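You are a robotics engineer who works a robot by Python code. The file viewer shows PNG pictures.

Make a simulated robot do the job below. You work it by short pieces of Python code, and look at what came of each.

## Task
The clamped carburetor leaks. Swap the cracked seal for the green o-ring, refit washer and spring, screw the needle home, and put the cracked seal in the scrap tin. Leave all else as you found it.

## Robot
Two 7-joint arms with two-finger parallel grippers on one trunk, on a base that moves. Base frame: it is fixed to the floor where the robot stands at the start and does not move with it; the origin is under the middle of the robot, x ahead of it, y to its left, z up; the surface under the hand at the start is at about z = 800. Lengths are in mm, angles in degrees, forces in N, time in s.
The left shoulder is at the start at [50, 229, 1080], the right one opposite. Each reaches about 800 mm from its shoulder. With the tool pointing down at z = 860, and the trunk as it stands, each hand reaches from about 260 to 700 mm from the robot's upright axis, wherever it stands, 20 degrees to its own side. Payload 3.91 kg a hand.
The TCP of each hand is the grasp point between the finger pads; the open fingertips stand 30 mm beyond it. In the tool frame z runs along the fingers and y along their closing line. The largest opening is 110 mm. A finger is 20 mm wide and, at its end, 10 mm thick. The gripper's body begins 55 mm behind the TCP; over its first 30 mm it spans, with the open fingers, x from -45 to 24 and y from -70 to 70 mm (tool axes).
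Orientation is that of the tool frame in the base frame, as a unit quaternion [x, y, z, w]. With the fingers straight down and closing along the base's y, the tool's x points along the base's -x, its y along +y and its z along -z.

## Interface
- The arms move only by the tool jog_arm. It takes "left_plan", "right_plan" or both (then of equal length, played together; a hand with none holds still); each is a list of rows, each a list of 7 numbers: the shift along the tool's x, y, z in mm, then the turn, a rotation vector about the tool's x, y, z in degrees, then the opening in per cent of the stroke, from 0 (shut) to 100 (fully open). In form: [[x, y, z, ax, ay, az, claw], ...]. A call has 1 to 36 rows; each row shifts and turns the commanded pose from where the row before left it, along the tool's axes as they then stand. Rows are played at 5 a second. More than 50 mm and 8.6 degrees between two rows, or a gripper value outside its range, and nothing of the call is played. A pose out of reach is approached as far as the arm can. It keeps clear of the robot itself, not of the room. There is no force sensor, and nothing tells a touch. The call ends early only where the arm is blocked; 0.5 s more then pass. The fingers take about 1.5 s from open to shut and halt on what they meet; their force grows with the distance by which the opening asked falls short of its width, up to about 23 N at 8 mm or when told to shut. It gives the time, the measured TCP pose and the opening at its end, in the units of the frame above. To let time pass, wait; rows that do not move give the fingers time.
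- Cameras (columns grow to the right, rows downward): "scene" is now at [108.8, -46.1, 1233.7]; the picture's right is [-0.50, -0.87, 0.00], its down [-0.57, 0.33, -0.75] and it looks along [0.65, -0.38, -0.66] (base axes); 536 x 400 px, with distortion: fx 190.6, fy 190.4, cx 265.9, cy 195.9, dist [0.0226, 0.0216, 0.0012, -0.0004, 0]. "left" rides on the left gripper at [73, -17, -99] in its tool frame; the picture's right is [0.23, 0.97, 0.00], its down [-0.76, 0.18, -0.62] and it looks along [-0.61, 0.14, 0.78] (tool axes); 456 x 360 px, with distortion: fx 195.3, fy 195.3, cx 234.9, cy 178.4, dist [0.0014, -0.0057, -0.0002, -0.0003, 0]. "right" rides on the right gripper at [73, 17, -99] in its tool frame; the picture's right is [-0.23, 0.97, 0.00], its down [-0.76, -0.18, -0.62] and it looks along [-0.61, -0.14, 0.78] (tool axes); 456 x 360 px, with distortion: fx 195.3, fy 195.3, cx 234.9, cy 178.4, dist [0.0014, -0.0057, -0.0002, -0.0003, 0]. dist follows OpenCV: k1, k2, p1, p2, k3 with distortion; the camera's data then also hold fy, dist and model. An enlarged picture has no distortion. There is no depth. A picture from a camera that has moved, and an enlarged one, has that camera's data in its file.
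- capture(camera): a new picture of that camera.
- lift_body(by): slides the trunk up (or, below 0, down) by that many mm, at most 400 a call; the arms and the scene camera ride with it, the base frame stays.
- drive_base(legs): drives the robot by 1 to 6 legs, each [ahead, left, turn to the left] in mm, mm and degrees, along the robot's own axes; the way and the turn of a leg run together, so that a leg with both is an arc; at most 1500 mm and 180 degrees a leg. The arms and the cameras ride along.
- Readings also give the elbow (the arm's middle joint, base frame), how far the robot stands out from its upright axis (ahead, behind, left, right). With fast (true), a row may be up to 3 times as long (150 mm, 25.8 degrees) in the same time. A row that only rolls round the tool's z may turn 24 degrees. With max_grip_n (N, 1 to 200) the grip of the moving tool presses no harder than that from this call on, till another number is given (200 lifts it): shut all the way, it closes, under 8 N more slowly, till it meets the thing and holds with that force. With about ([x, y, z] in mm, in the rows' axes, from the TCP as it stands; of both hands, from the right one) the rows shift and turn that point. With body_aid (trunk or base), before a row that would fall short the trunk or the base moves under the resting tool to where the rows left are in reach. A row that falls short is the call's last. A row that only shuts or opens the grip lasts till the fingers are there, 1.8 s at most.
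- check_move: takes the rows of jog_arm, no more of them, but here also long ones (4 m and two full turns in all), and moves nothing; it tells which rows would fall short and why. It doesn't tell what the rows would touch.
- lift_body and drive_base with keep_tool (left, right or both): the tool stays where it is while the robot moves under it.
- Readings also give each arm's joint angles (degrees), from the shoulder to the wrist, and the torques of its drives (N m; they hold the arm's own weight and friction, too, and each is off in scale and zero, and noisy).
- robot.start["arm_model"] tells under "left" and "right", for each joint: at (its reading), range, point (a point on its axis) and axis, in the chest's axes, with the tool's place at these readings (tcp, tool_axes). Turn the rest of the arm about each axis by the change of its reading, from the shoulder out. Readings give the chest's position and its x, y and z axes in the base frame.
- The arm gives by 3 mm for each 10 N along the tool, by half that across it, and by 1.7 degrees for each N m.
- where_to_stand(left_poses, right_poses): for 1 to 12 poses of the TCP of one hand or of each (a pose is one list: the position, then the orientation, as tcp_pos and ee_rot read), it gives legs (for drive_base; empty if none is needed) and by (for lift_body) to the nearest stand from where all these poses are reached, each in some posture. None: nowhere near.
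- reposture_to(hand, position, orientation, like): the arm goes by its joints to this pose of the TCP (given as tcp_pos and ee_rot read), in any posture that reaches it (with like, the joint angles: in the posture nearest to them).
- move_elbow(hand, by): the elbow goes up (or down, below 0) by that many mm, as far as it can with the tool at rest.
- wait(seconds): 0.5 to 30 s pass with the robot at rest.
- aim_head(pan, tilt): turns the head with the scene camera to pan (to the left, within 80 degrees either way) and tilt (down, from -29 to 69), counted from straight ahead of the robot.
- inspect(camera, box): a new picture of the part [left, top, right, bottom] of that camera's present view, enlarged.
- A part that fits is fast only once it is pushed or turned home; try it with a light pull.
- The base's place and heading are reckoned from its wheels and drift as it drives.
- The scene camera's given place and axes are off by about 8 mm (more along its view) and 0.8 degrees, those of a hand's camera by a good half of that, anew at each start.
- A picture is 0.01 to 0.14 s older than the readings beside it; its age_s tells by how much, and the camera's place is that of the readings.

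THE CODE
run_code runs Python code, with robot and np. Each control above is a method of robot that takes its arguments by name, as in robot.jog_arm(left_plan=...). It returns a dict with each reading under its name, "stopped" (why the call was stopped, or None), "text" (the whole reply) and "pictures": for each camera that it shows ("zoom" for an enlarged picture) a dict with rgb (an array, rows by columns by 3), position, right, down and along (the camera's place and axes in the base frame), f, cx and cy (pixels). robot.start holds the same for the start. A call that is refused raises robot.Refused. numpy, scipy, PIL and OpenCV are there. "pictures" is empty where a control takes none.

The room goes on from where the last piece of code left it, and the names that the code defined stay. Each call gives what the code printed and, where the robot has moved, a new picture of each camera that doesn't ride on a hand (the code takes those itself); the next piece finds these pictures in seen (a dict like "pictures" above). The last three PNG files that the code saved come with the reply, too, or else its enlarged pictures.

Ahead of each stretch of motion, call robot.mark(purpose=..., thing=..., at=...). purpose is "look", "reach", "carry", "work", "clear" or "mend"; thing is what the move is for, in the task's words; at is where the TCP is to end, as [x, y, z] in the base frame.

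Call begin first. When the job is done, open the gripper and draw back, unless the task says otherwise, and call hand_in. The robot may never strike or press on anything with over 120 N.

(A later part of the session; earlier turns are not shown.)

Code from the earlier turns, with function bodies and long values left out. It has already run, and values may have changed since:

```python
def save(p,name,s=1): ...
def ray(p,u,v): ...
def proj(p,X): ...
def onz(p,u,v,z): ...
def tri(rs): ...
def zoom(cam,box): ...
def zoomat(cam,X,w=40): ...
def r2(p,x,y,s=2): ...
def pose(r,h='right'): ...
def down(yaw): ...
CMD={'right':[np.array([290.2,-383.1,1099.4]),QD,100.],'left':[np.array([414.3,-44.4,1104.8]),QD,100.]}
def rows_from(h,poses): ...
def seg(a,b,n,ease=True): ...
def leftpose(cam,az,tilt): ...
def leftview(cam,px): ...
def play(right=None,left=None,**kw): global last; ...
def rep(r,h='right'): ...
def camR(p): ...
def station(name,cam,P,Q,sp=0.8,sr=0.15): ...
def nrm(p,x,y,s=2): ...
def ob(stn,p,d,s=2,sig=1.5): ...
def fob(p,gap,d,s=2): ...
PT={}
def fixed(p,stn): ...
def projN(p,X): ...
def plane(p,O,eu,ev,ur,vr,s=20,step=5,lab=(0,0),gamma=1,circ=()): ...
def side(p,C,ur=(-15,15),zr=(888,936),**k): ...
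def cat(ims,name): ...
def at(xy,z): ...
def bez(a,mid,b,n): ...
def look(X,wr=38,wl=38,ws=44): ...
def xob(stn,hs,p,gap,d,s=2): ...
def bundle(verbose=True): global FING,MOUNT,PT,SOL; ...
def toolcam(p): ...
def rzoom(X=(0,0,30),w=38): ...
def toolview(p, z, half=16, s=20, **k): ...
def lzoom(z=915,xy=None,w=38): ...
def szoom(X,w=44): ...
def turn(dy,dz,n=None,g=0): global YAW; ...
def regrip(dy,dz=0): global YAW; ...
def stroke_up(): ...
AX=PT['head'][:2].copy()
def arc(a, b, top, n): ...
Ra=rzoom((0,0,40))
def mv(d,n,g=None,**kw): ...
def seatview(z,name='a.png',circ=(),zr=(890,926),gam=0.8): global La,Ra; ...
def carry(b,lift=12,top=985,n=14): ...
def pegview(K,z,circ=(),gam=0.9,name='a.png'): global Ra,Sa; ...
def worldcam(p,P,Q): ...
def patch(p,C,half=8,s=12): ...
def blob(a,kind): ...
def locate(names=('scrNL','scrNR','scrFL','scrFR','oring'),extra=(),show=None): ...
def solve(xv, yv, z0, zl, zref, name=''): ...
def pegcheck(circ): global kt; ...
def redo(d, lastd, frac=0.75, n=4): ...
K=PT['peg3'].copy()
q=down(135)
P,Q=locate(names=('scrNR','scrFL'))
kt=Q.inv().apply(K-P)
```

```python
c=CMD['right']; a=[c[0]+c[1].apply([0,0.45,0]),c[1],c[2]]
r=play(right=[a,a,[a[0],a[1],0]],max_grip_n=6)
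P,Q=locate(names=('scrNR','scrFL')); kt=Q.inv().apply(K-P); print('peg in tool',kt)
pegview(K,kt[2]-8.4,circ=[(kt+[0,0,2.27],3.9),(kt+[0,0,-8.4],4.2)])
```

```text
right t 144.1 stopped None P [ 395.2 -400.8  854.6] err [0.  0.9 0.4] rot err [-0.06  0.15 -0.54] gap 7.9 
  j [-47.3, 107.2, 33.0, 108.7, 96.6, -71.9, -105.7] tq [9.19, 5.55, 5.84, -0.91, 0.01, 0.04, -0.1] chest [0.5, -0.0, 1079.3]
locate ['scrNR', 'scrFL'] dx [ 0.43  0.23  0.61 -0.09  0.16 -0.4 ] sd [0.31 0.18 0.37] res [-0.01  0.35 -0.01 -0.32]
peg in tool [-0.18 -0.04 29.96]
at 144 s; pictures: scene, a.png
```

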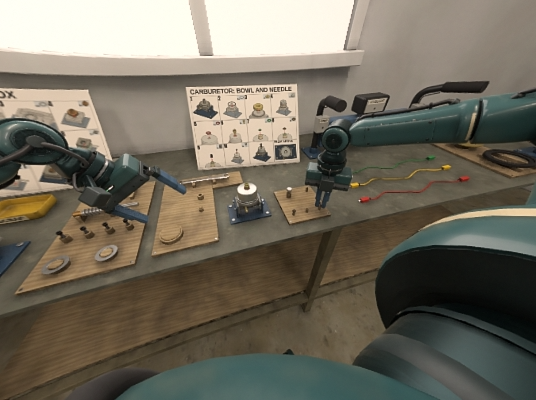

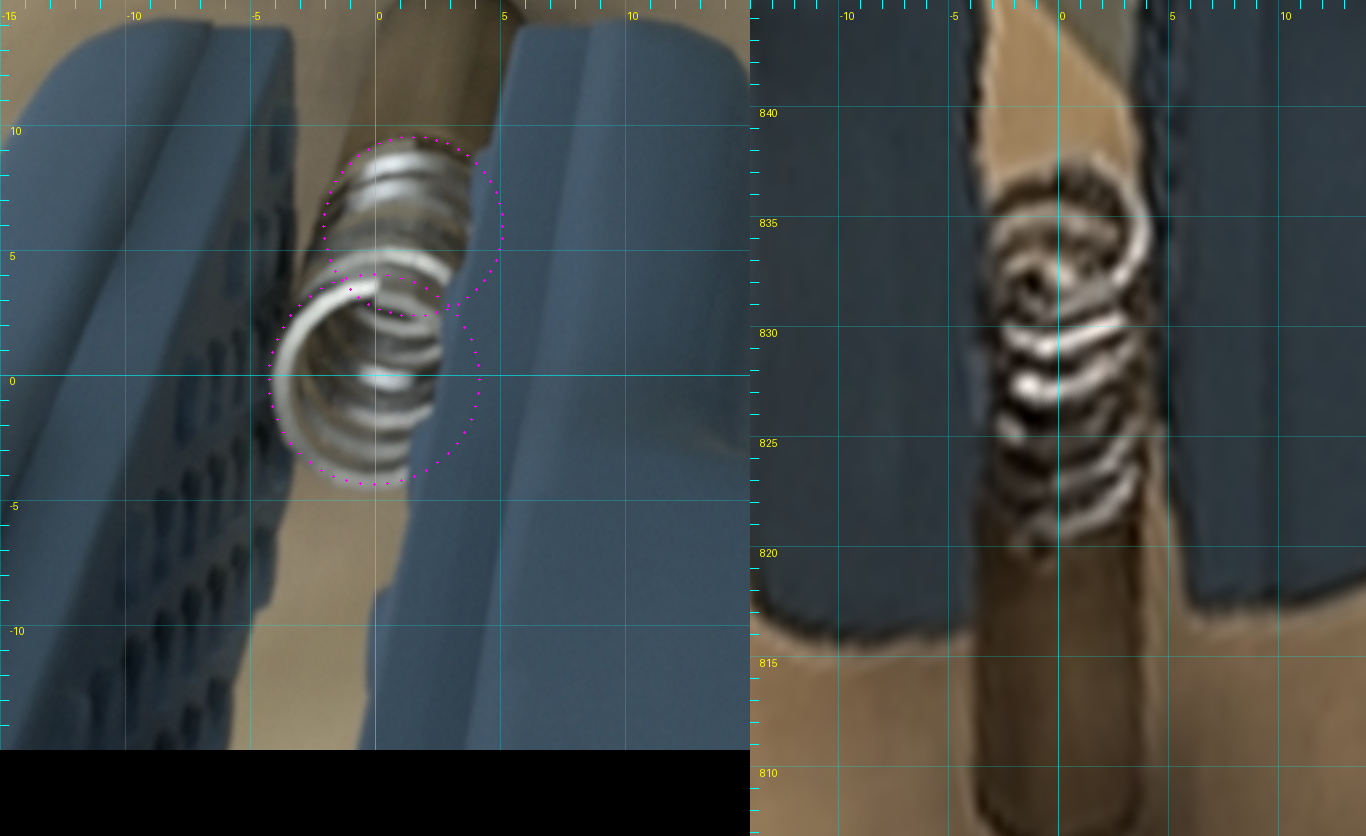

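```python
q=down(102); YAW=102; W=np.array([-0.2,0,21.5])
robot.mark(purpose='carry',thing='spring',at=list(at(AX,939.7)))
tgt=at([502.3,-210.5],945)-q.apply([W[0],W[1],0])
r=play(right=carry([tgt,q,0],lift=14,top=998,n=15))
seatview(21.5,zr=(890,928))
```

```text
right t 148.2 stopped None P [ 502.5 -212.1  944.5] err [ 0.16 -1.4  -0.5 ] rot err [ 0.2  -0.31 -0.23] gap 7.9 
  j [-54.4, 146.5, 47.0, 91.1, 120.4, -70.5, -60.7] tq [13.63, 1.83, 5.06, -3.34, 0.07, 0.02, -0.14] chest [0.4, -0.0, 1079.8]
at 148 s; pictures: scene, a.png
```

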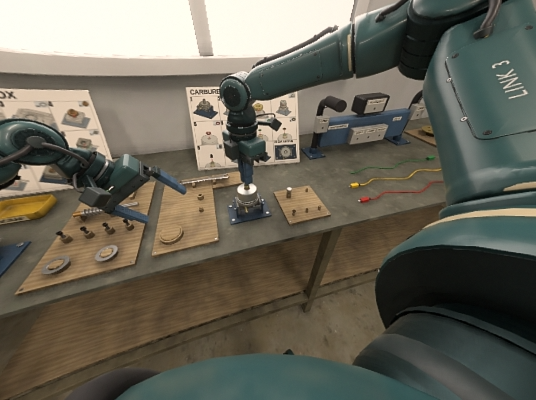

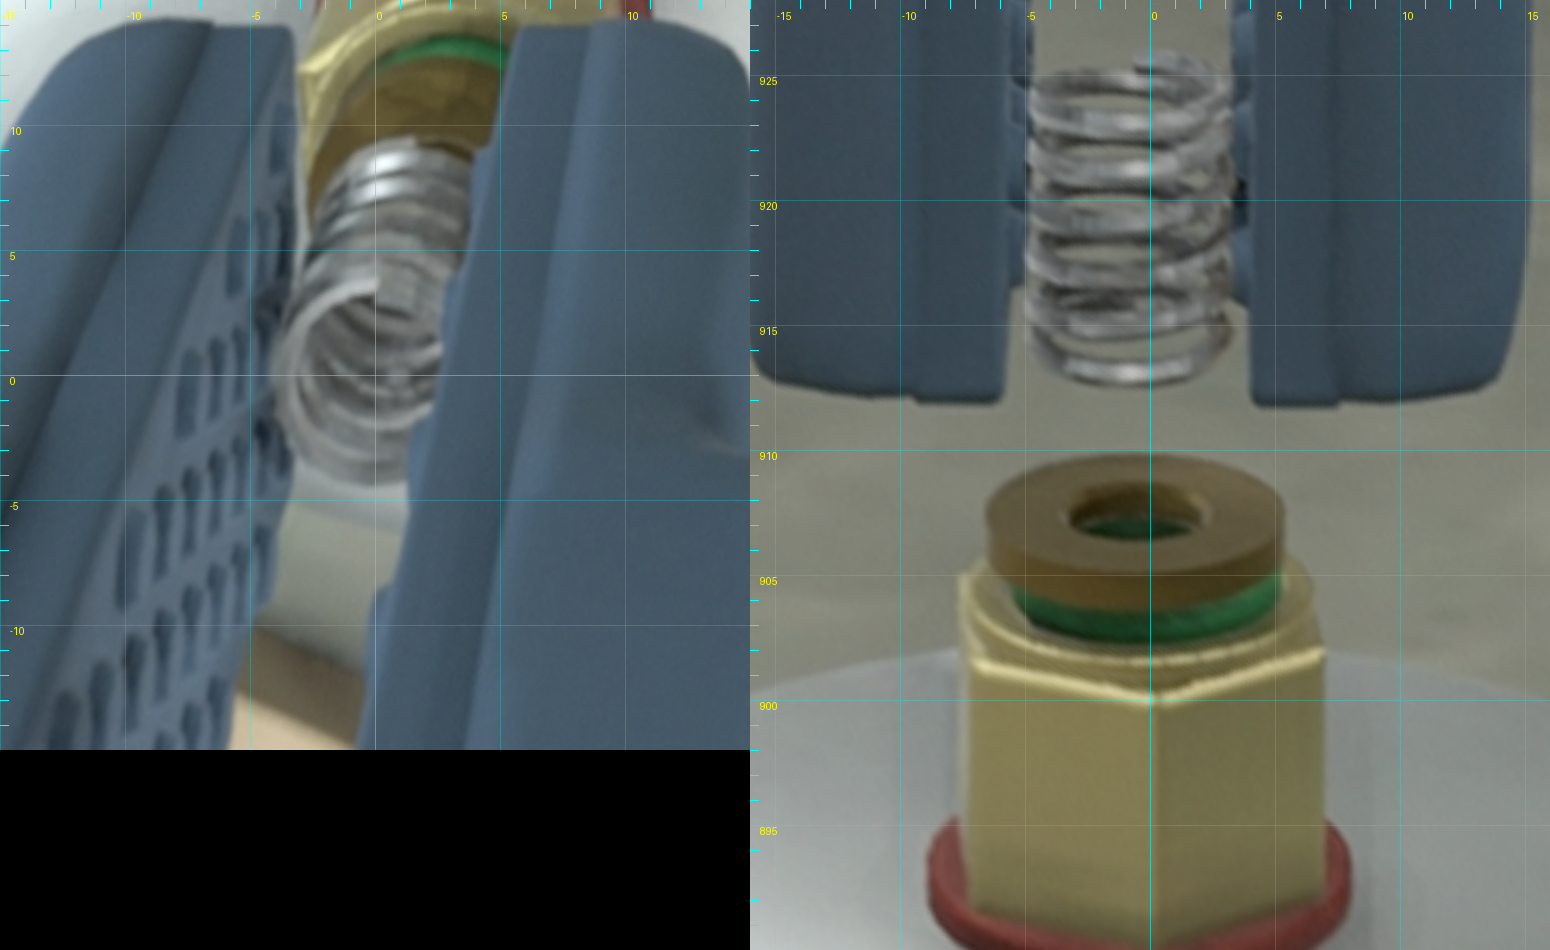

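```python
X=solve(8.85,2.7,21.5,911.85,904.5,'rim')
def rimview(X,W=None,name='b.png'):
    cs=[(X,6.9),(X+[0,0,11.3],8.5)]
    if W is not None: cs.append((W,4.15))
    cat([plane(toolcam(Ra),[4,0,X[2]],np.array([0,1.,0]),np.array([1.,0,0]),(-12,12),(-18,14),s=30,circ=cs,gamma=0.75,lab=(0,4))],name)
rimview(X,np.array([-0.3,0,31.3]))
```

```text
rim in tool [-1.55  0.09 40.42] tip z 914.92
at 148 s; pictures: b.png
```

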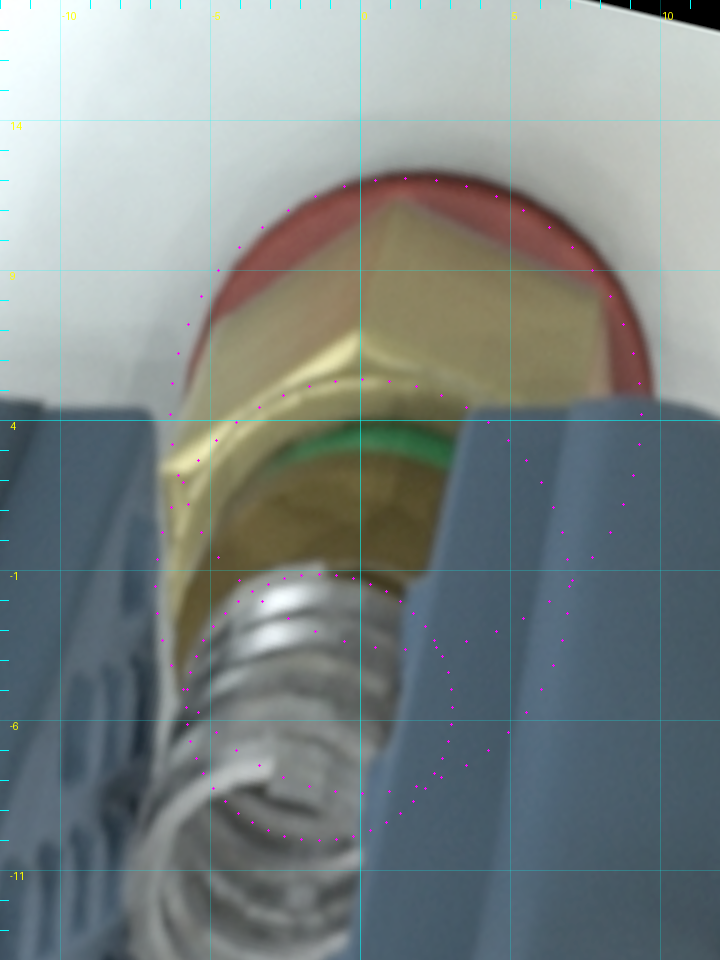

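```python
r=mv([-0.9,0.35,4.2],5)
seatview(21.5,zr=(890,928))
rimview(np.array([-0.3,0,36.2]),np.array([-0.3,0,31.3]))
```

```text
right t 149.4 stopped None P [ 501.5 -209.4  941.5] err [-0.31  0.49  0.7 ] rot err [ 0.09 -0.07 -0.23] gap 7.9 
  j [-54.8, 146.9, 46.9, 91.3, 120.3, -70.1, -60.3] tq [13.77, 1.72, 4.98, -3.08, -0.02, 0.1, -0.09] chest [0.5, -0.0, 1079.8]
at 149 s; pictures: scene, a.png, b.png
```

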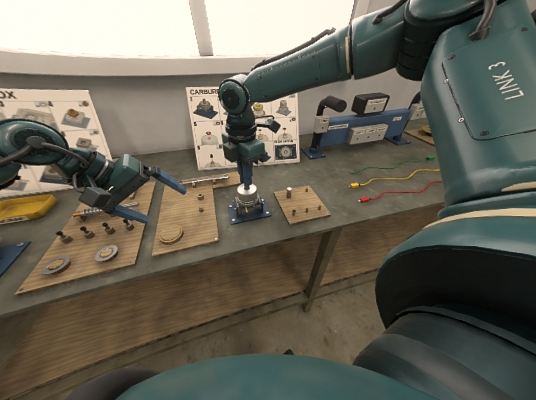

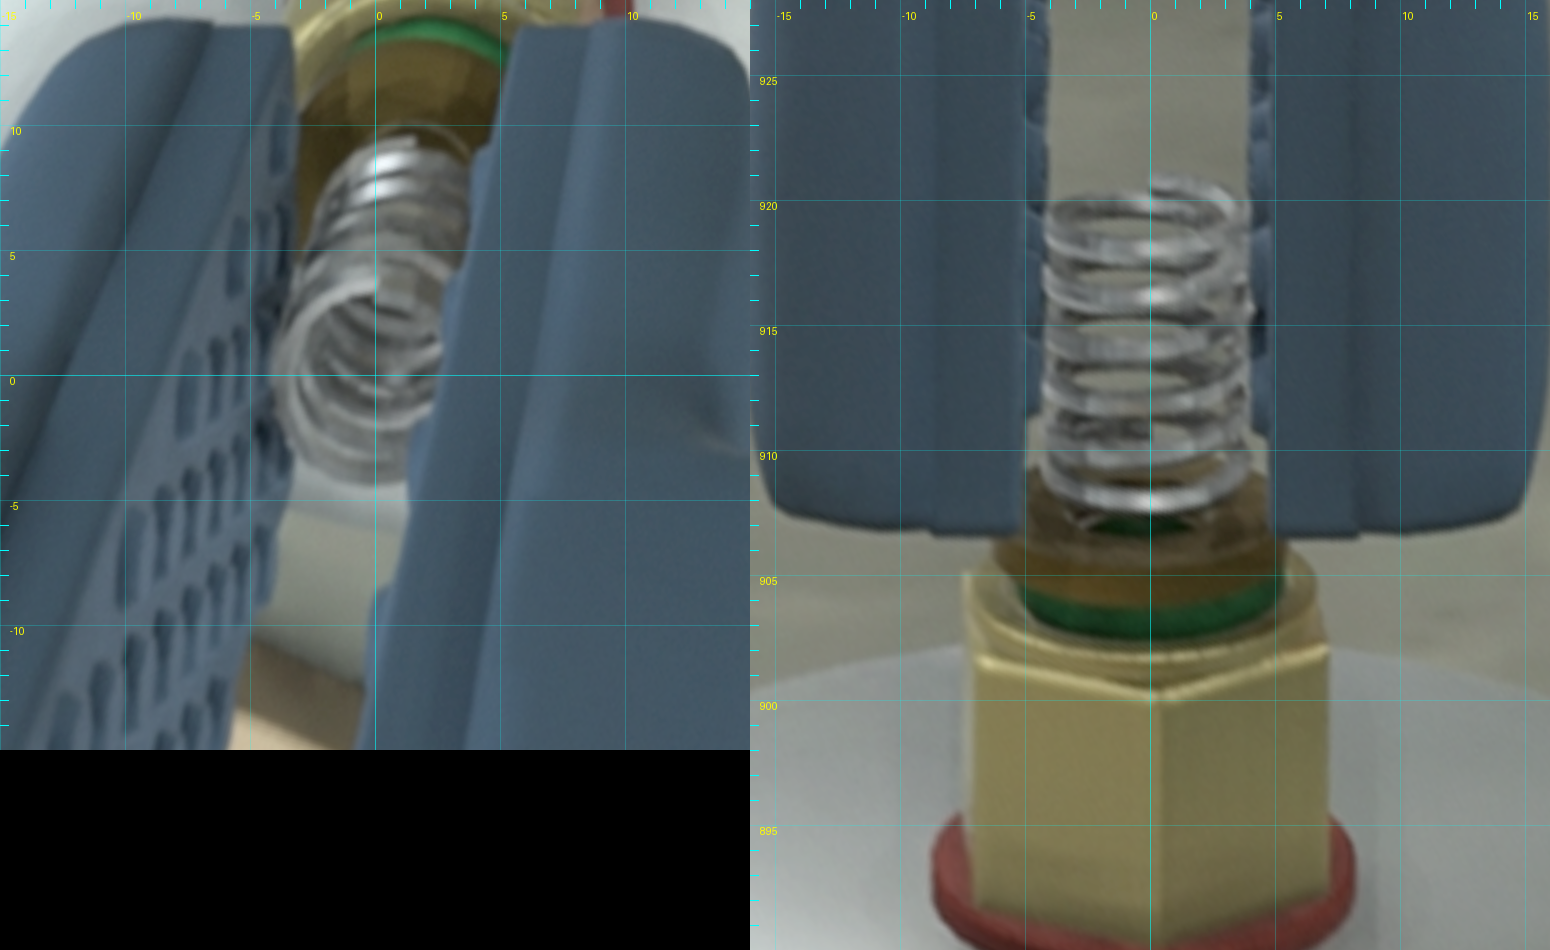

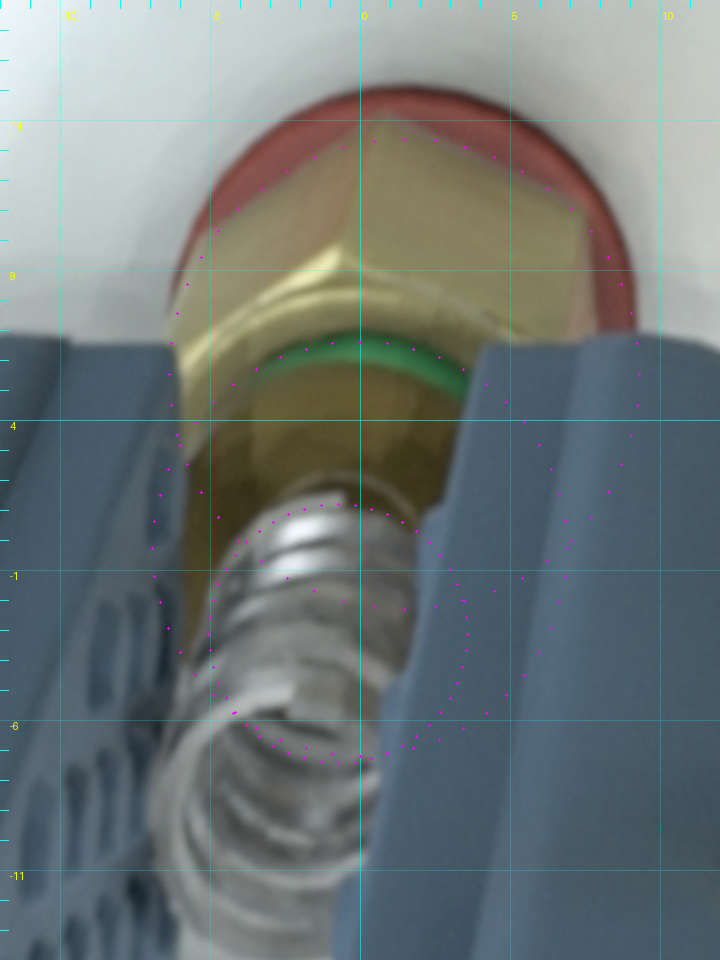

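```python
solve(1.25,0,36.2,906.45,904.5,'rim')
r=mv([0.6,0,0.3],3)
seatview(21.5,zr=(890,928))
rimview(np.array([-0.3,0,35.9]),np.array([-0.3,0,31.3]))
```

```text
rim in tool [ 1.21 -0.01 36.28] tip z 910.78
right t 150.0 stopped None P [ 502.8 -208.6  941.1] err [0.86 1.87 0.6 ] rot err [ 0.25 -0.06 -0.23] gap 7.9 
  j [-54.8, 146.7, 46.8, 91.5, 120.2, -69.9, -60.3] tq [14.59, 0.85, 5.01, -3.09, -0.02, 0.03, -0.13] chest [0.5, -0.0, 1079.8]
at 150 s; pictures: scene, a.png, b.png
```

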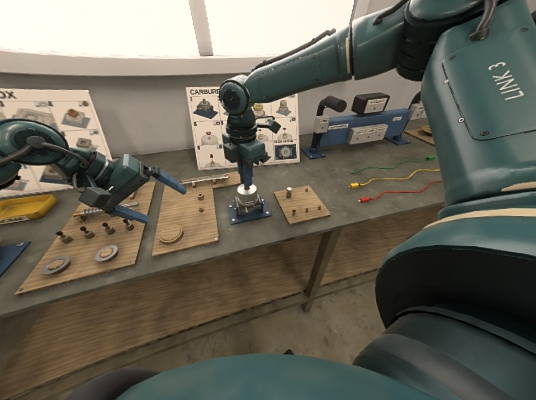

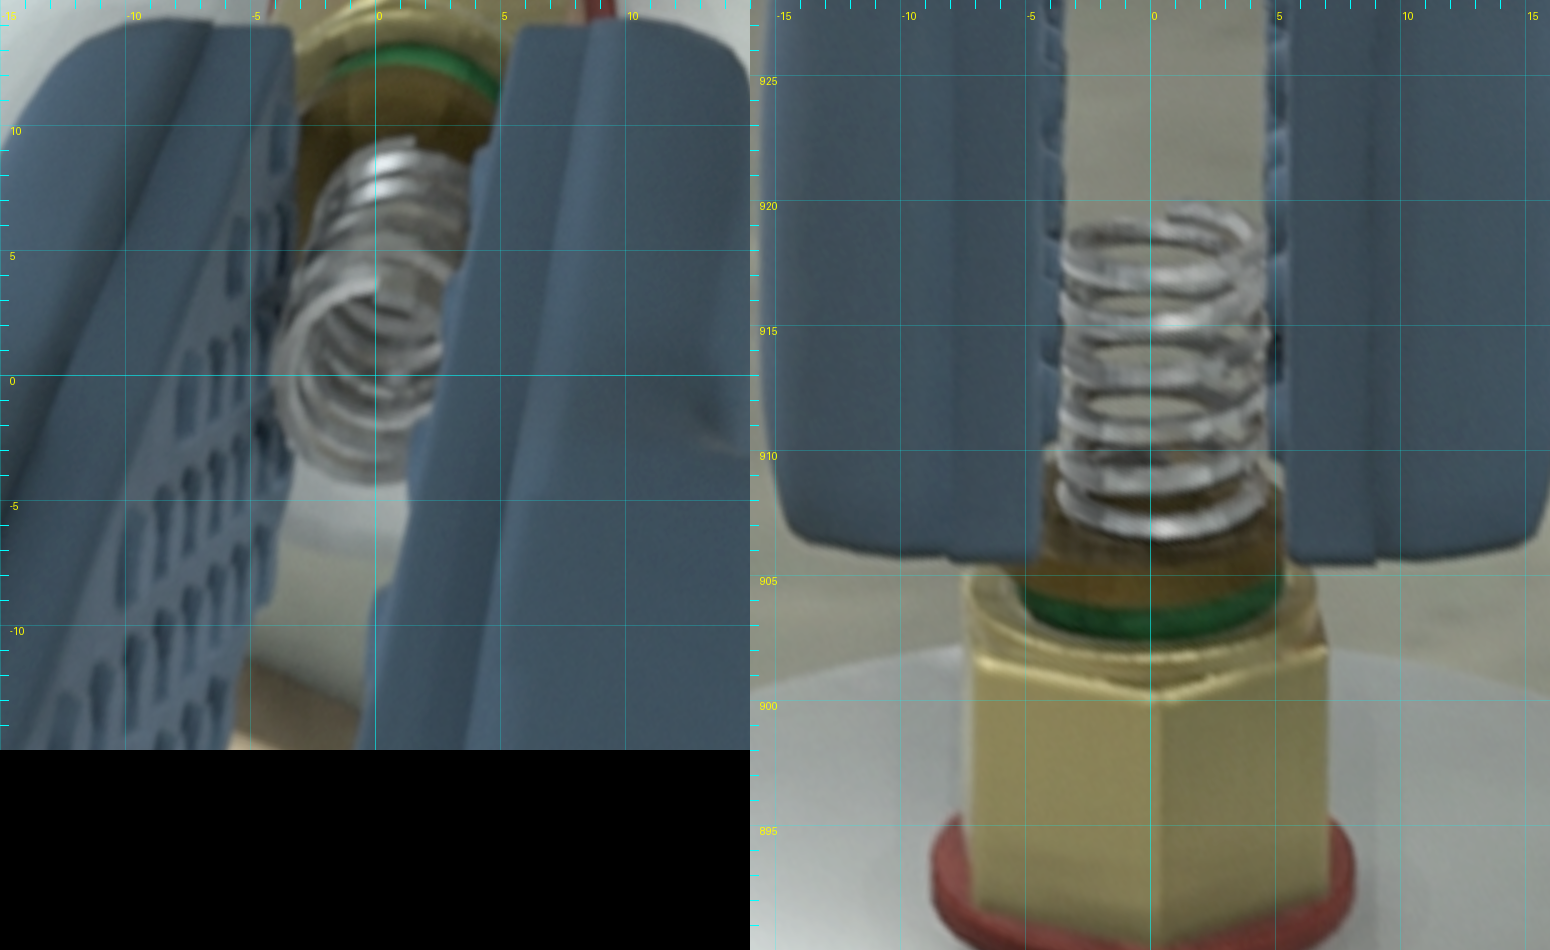

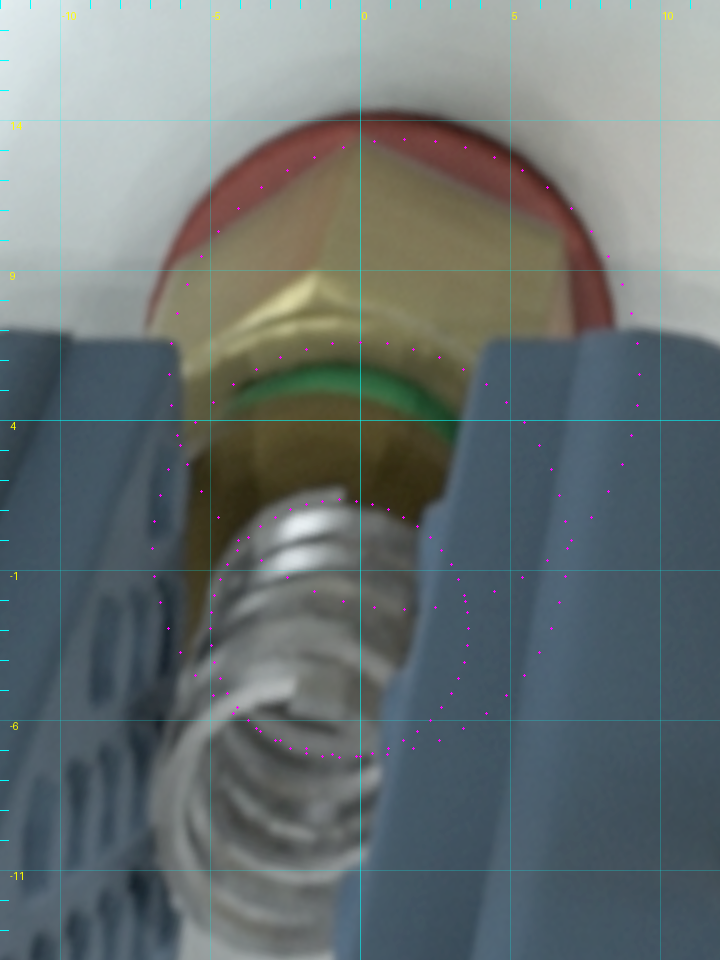

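```python
solve(0.35,-0.75,35.9,905.4,904.5,'rim')
r=mv([0.55,-0.3,-0.5],3)
seatview(21.5,zr=(890,928))
rimview(np.array([-0.3,0,35.6]),np.array([-0.3,0,31.3]))
```

```text
rim in tool [ 0.79 -0.63 35.1 ] tip z 909.6
right t 150.7 stopped None P [ 501.6 -210.3  940.6] err [-0.74  0.65 -0.4 ] rot err [ 0.09 -0.07 -0.23] gap 7.9 
  j [-54.7, 146.7, 46.9, 91.3, 120.3, -70.2, -60.5] tq [14.74, 1.09, 5.49, -3.05, 0.09, -0.08, -0.14] chest [0.5, -0.0, 1079.8]
at 151 s; pictures: scene, a.png, b.png
```

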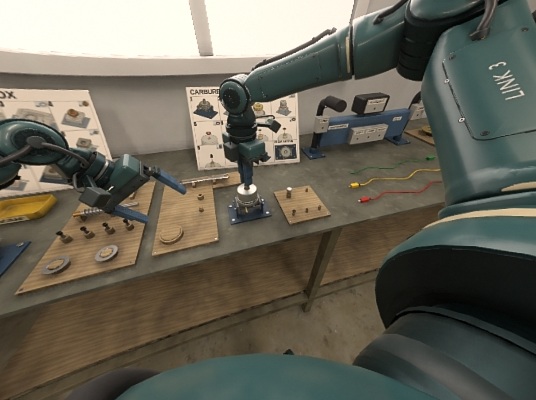

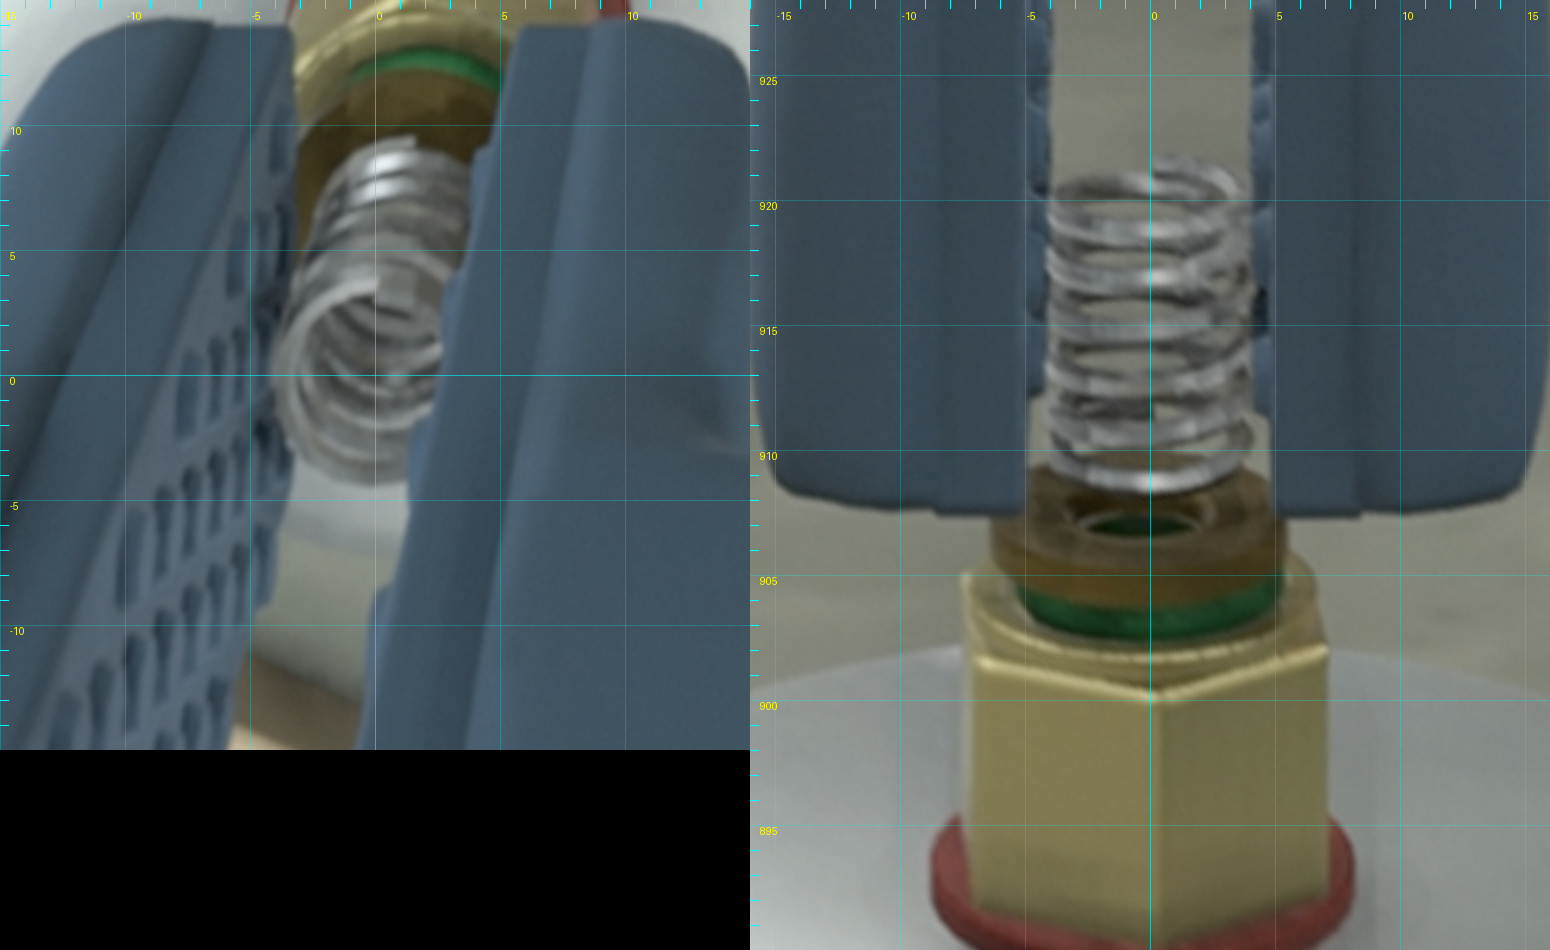

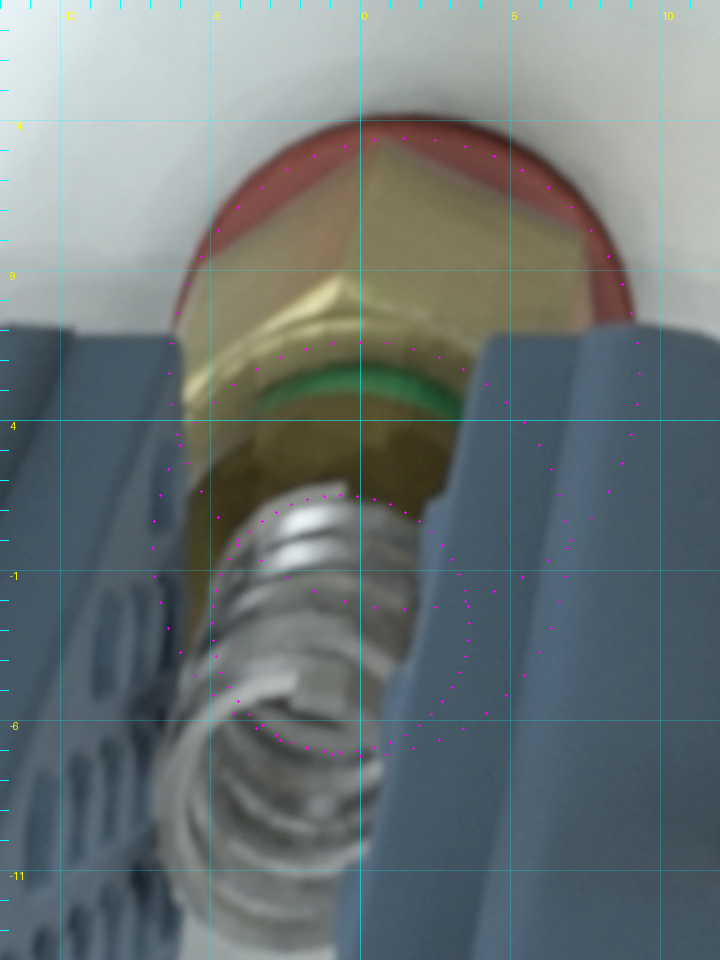

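```python
solve(0.3,0,35.6,907.25,904.5,'rim')
r=mv([0,0,1.7],4)
seatview(21.5,zr=(890,928))
rimview(np.array([-0.3,0,34.7]),np.array([-0.3,0,31.3]))
```

```text
rim in tool [-0.19 -0.13 36.49] tip z 910.99
right t 151.6 stopped None P [ 501.3 -210.   940.8] err [-1.04  0.95  1.5 ] rot err [ 0.25 -0.06 -0.23] gap 7.9 
  j [-54.8, 146.7, 46.8, 91.3, 120.3, -70.1, -60.5] tq [14.09, 1.4, 5.0, -3.05, 0.0, 0.03, -0.07] chest [0.5, -0.0, 1079.8]
at 152 s; pictures: scene, a.png, b.png
```

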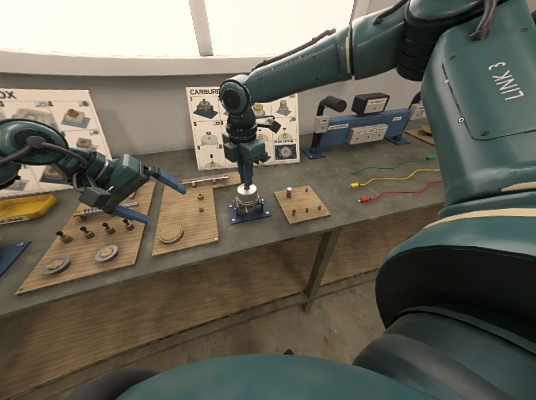

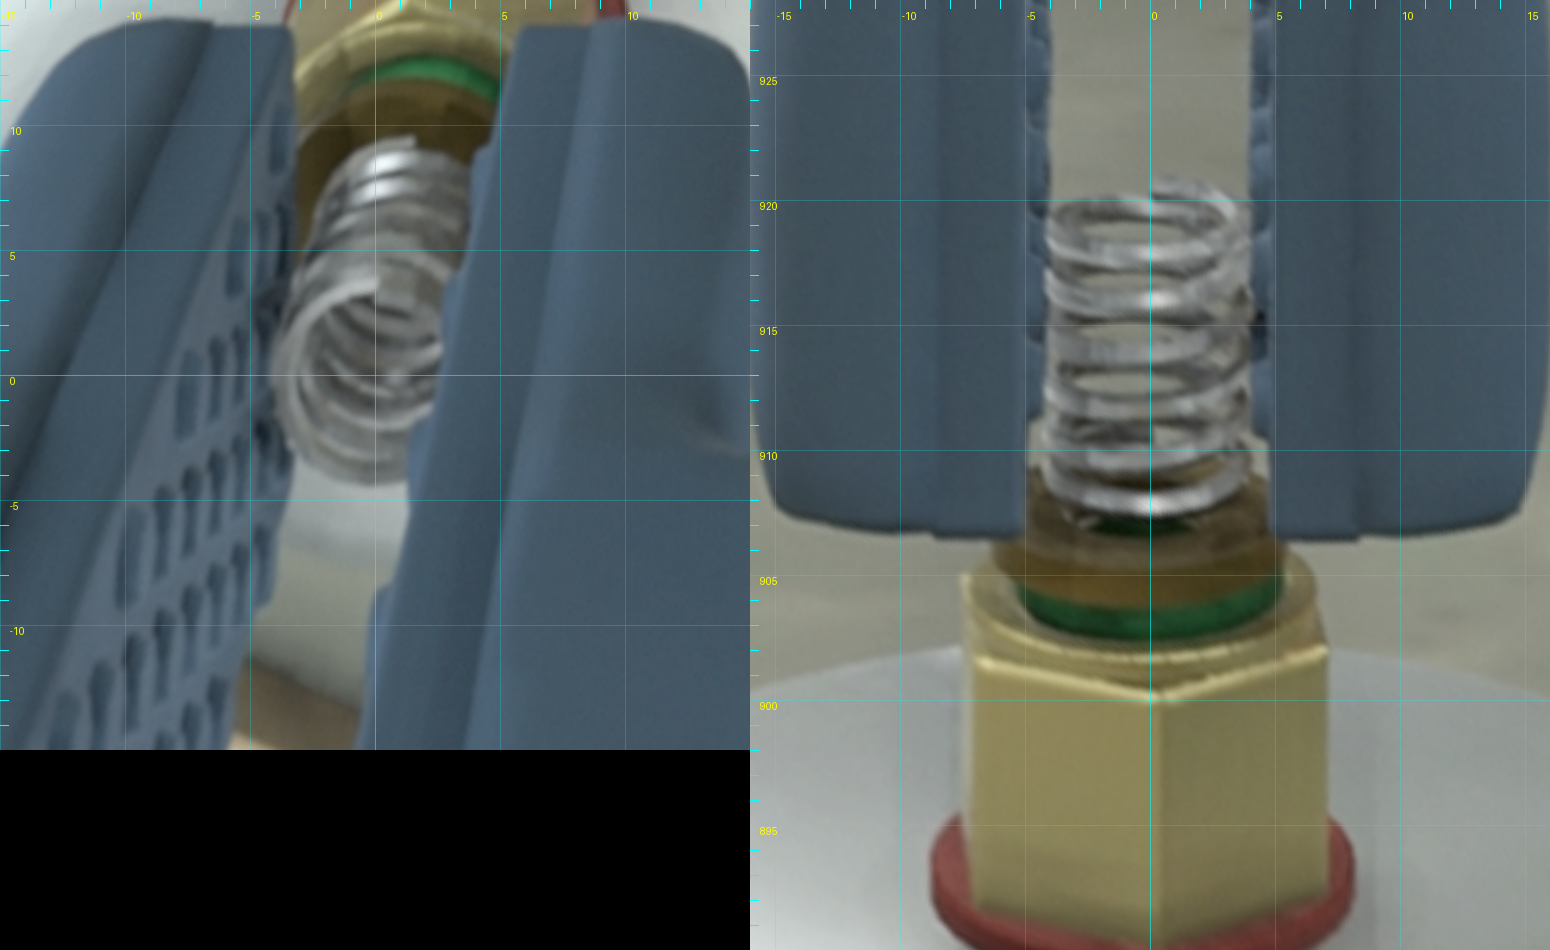

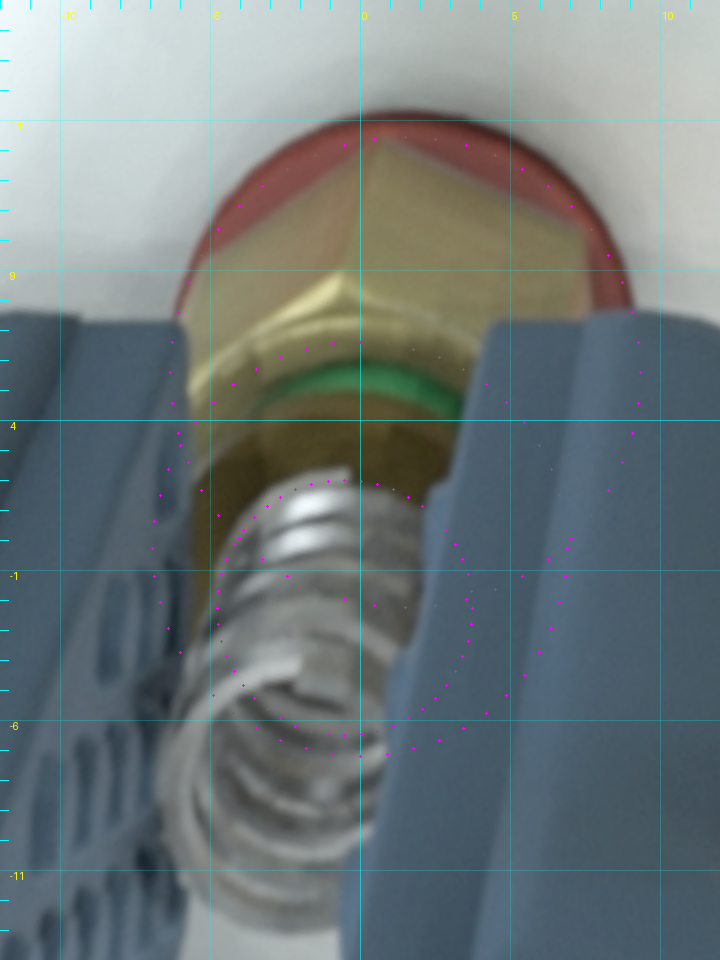

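```python
r=mv([0,0,1.15],4)
seatview(21.5,zr=(890,928))
```

```text
right t 152.5 stopped None P [ 501.  -211.   938.2] err [-1.34 -0.05  0.05] rot err [ 0.25 -0.06 -0.23] gap 7.9 
  j [-54.9, 146.7, 46.8, 91.3, 120.2, -70.0, -60.4] tq [13.83, 1.05, 4.87, -3.09, 0.0, 0.02, -0.08] chest [0.5, -0.0, 1079.8]
at 153 s; pictures: scene, a.png
```

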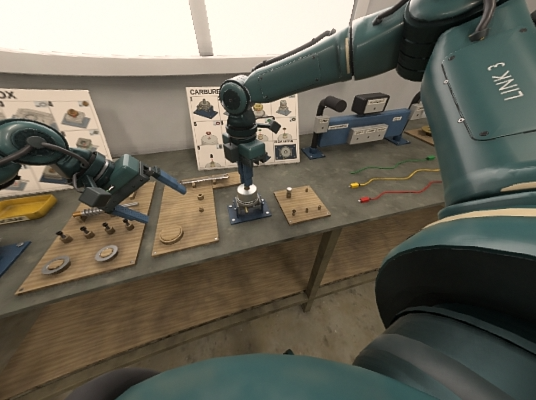

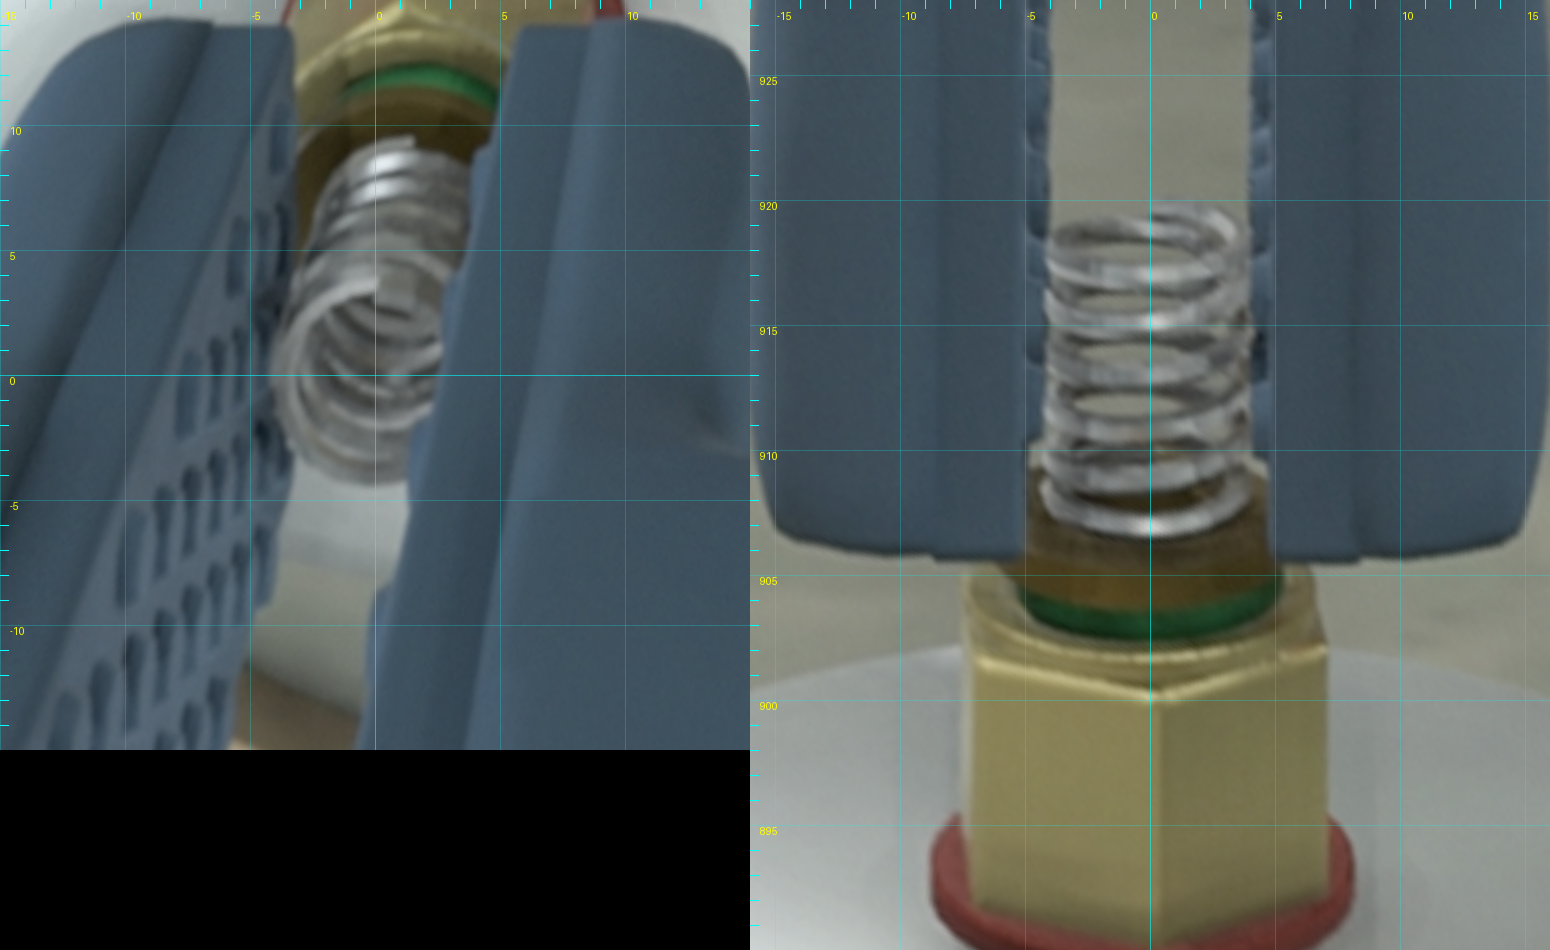

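```python
c=CMD['right']
robot.mark(purpose='clear',thing='spring',at=list(c[0]+[0,0,18]))
p2=[c[0],c[1],16]; p3=[c[0]+[0,0,18],c[1],16]
r=play(right=[p2]+seg(p2,p3,4))
Ra=rzoom((0,0,45)); La=lzoom(910); Sa=szoom(at(AX,912))
cat([toolview(Ra,39,s=22,half=15,gamma=0.8),side(La,AX,ur=(-11,11),zr=(890,928),s=22,gamma=0.8),side(Sa,AX,ur=(-11,11),zr=(890,928),s=22)],'a.png')
```

```text
right t 154.1 stopped None P [ 503.2 -209.6  957.2] err [0.86 1.35 1.05] rot err [ 0.25 -0.06 -0.23] gap 18.0 
  j [-53.4, 146.9, 47.6, 90.6, 121.4, -72.1, -60.9] tq [14.39, 1.59, 5.14, -2.87, -0.04, 0.03, -0.06] chest [0.4, 0.1, 1079.8]
at 154 s; pictures: scene, a.png
```

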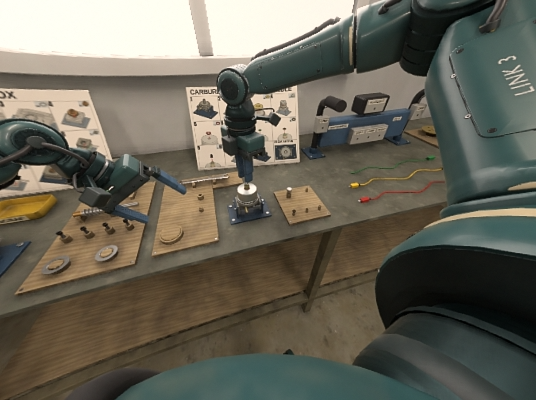

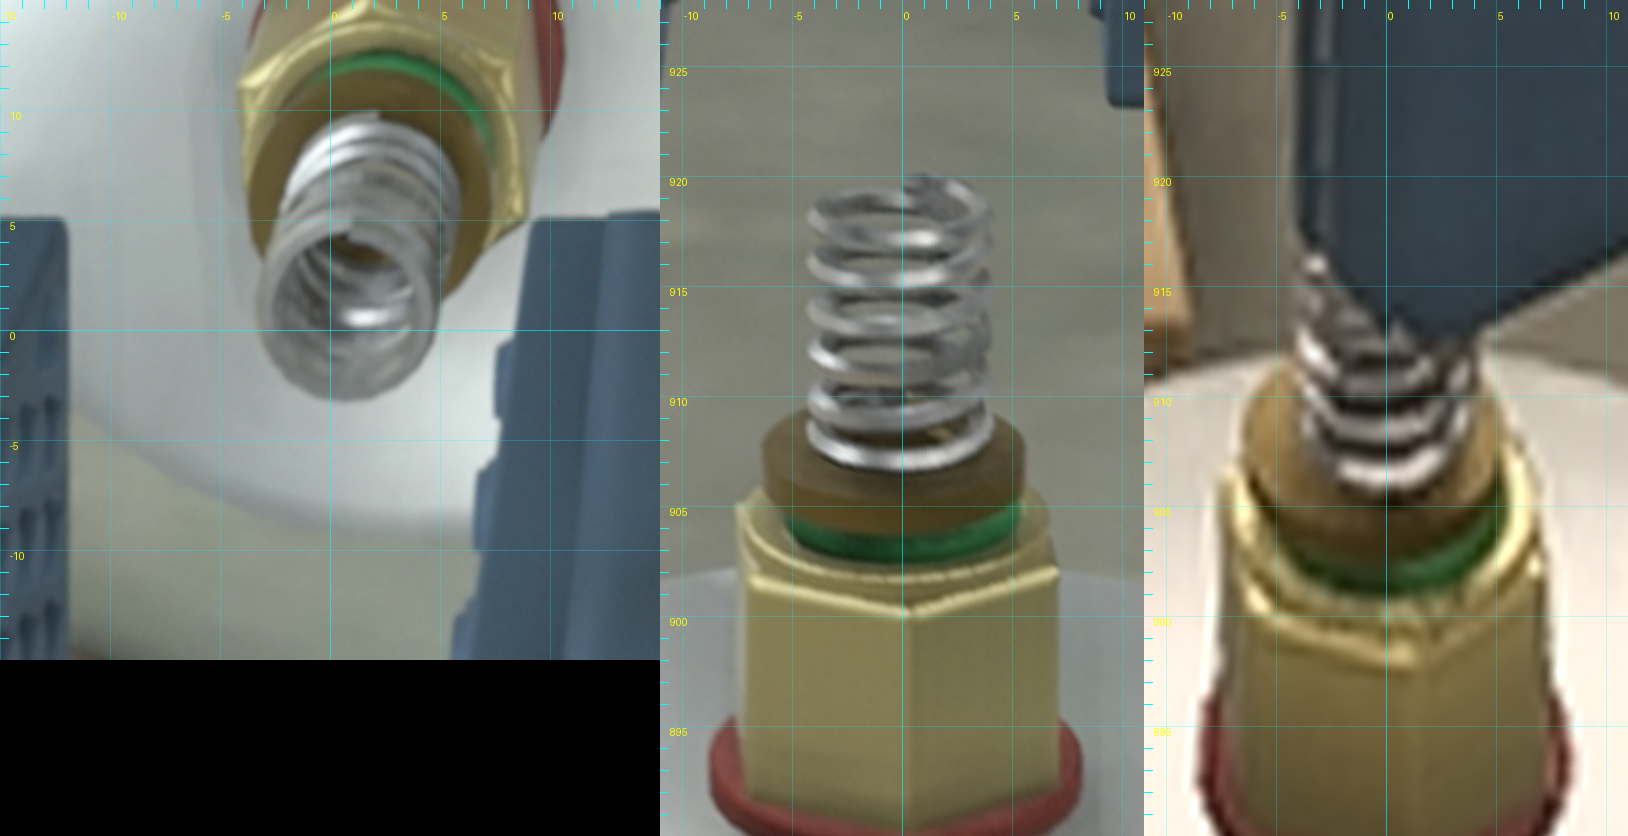

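```python
H=PT['holder'].copy(); q=down(135); YAW=135
robot.mark(purpose='reach',thing='needle',at=list(at(H,864.5)))
r=play(right=arc(CMD['right'],[at(H+[0.6,0,0],880),q,22],990,13))
P,Q=locate(names=('scrNL','scrNR','scrFL','scrFR')); kt=Q.inv().apply(H-P); print('holder in tool',kt)
Ra=rzoom((0,0,40)); Sa=szoom(H+[0,0,10])
cat([toolview(Ra,kt[2]-18.4,s=22,half=20,circ=[(kt,8),(kt-[0,0,18.4],7.7)]),side(Sa,H,ur=(-14,14),zr=(805,860),s=16)],'a.png')
```

```text
right t 157.2 stopped None P [ 489.3 -352.6  878.9] err [-1.13 -1.11 -1.1 ] rot err [-0.   -0.   -0.18] gap 22.9 
  j [-56.4, 129.7, 38.3, 90.8, 112.4, -66.7, -108.6] tq [12.59, 2.88, 5.24, -2.39, -0.06, 0.13, -0.05] chest [0.5, -0.0, 1079.0]
scrNL no (np.float64(13.3), np.float64(10.32))
locate ['scrNR', 'scrFL', 'scrFR'] dx [-0.71 -0.74 -0.96 -0.01 -0.05 -0.12] sd [0.14 0.28 0.16] res [-0.22  0.08  0.15  0.08  0.08 -0.14]
holder in tool [-0.48 -0.57 53.9 ]
at 157 s; pictures: scene, a.png
```

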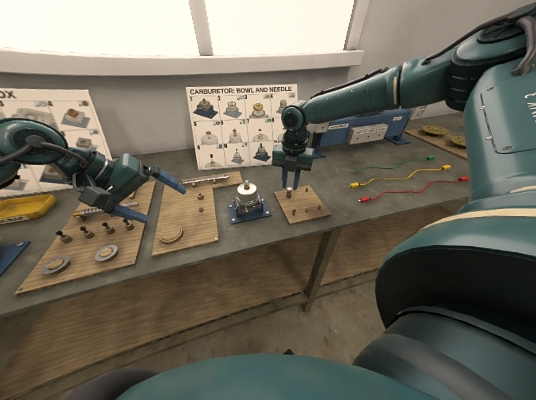

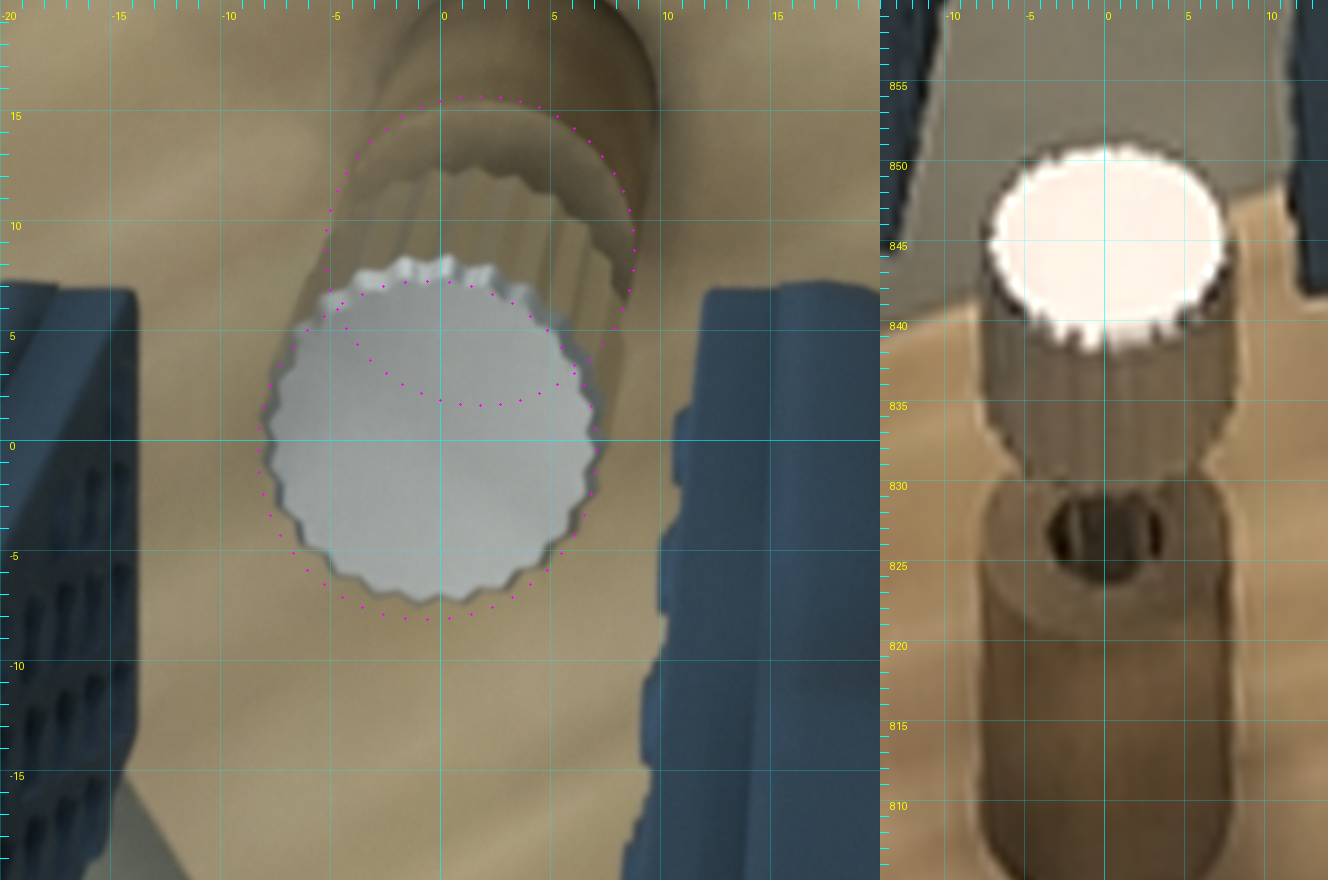

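```python
r=mv([0,-0.2,14.9],6)
P,Q=locate(names=('scrNR','scrFL','scrFR')); kt=Q.inv().apply(H-P); print('holder in tool',kt)
Ra=rzoom((0,0,30)); Sa=szoom(H+[0,0,10])
cat([toolview(Ra,kt[2]-18.1,s=22,half=20,circ=[(kt,8),(kt-[0,0,18.1],7.7)]),side(Sa,H,ur=(-14,14),zr=(805,860),s=16)],'a.png')
```

```text
right t 158.6 stopped None P [ 488.9 -352.5  863.2] err [-1.67 -1.15 -1.9 ] rot err [ 0.15  0.06 -0.28] gap 22.9 
  j [-58.2, 129.9, 38.0, 90.8, 111.7, -64.8, -108.2] tq [13.05, 3.01, 5.08, -1.98, -0.03, 0.11, -0.09] chest [0.5, -0.0, 1079.0]
scrFR no (np.float64(2.3), np.float64(2.98))
locate ['scrNR', 'scrFL'] dx [-1.   -0.73 -0.94 -0.04  0.07 -0.14] sd [0.23 0.32 0.3 ] res [-0.03  0.11  0.08 -0.14]
holder in tool [-0.22 -0.66 39.01]
at 159 s; pictures: scene, a.png
```

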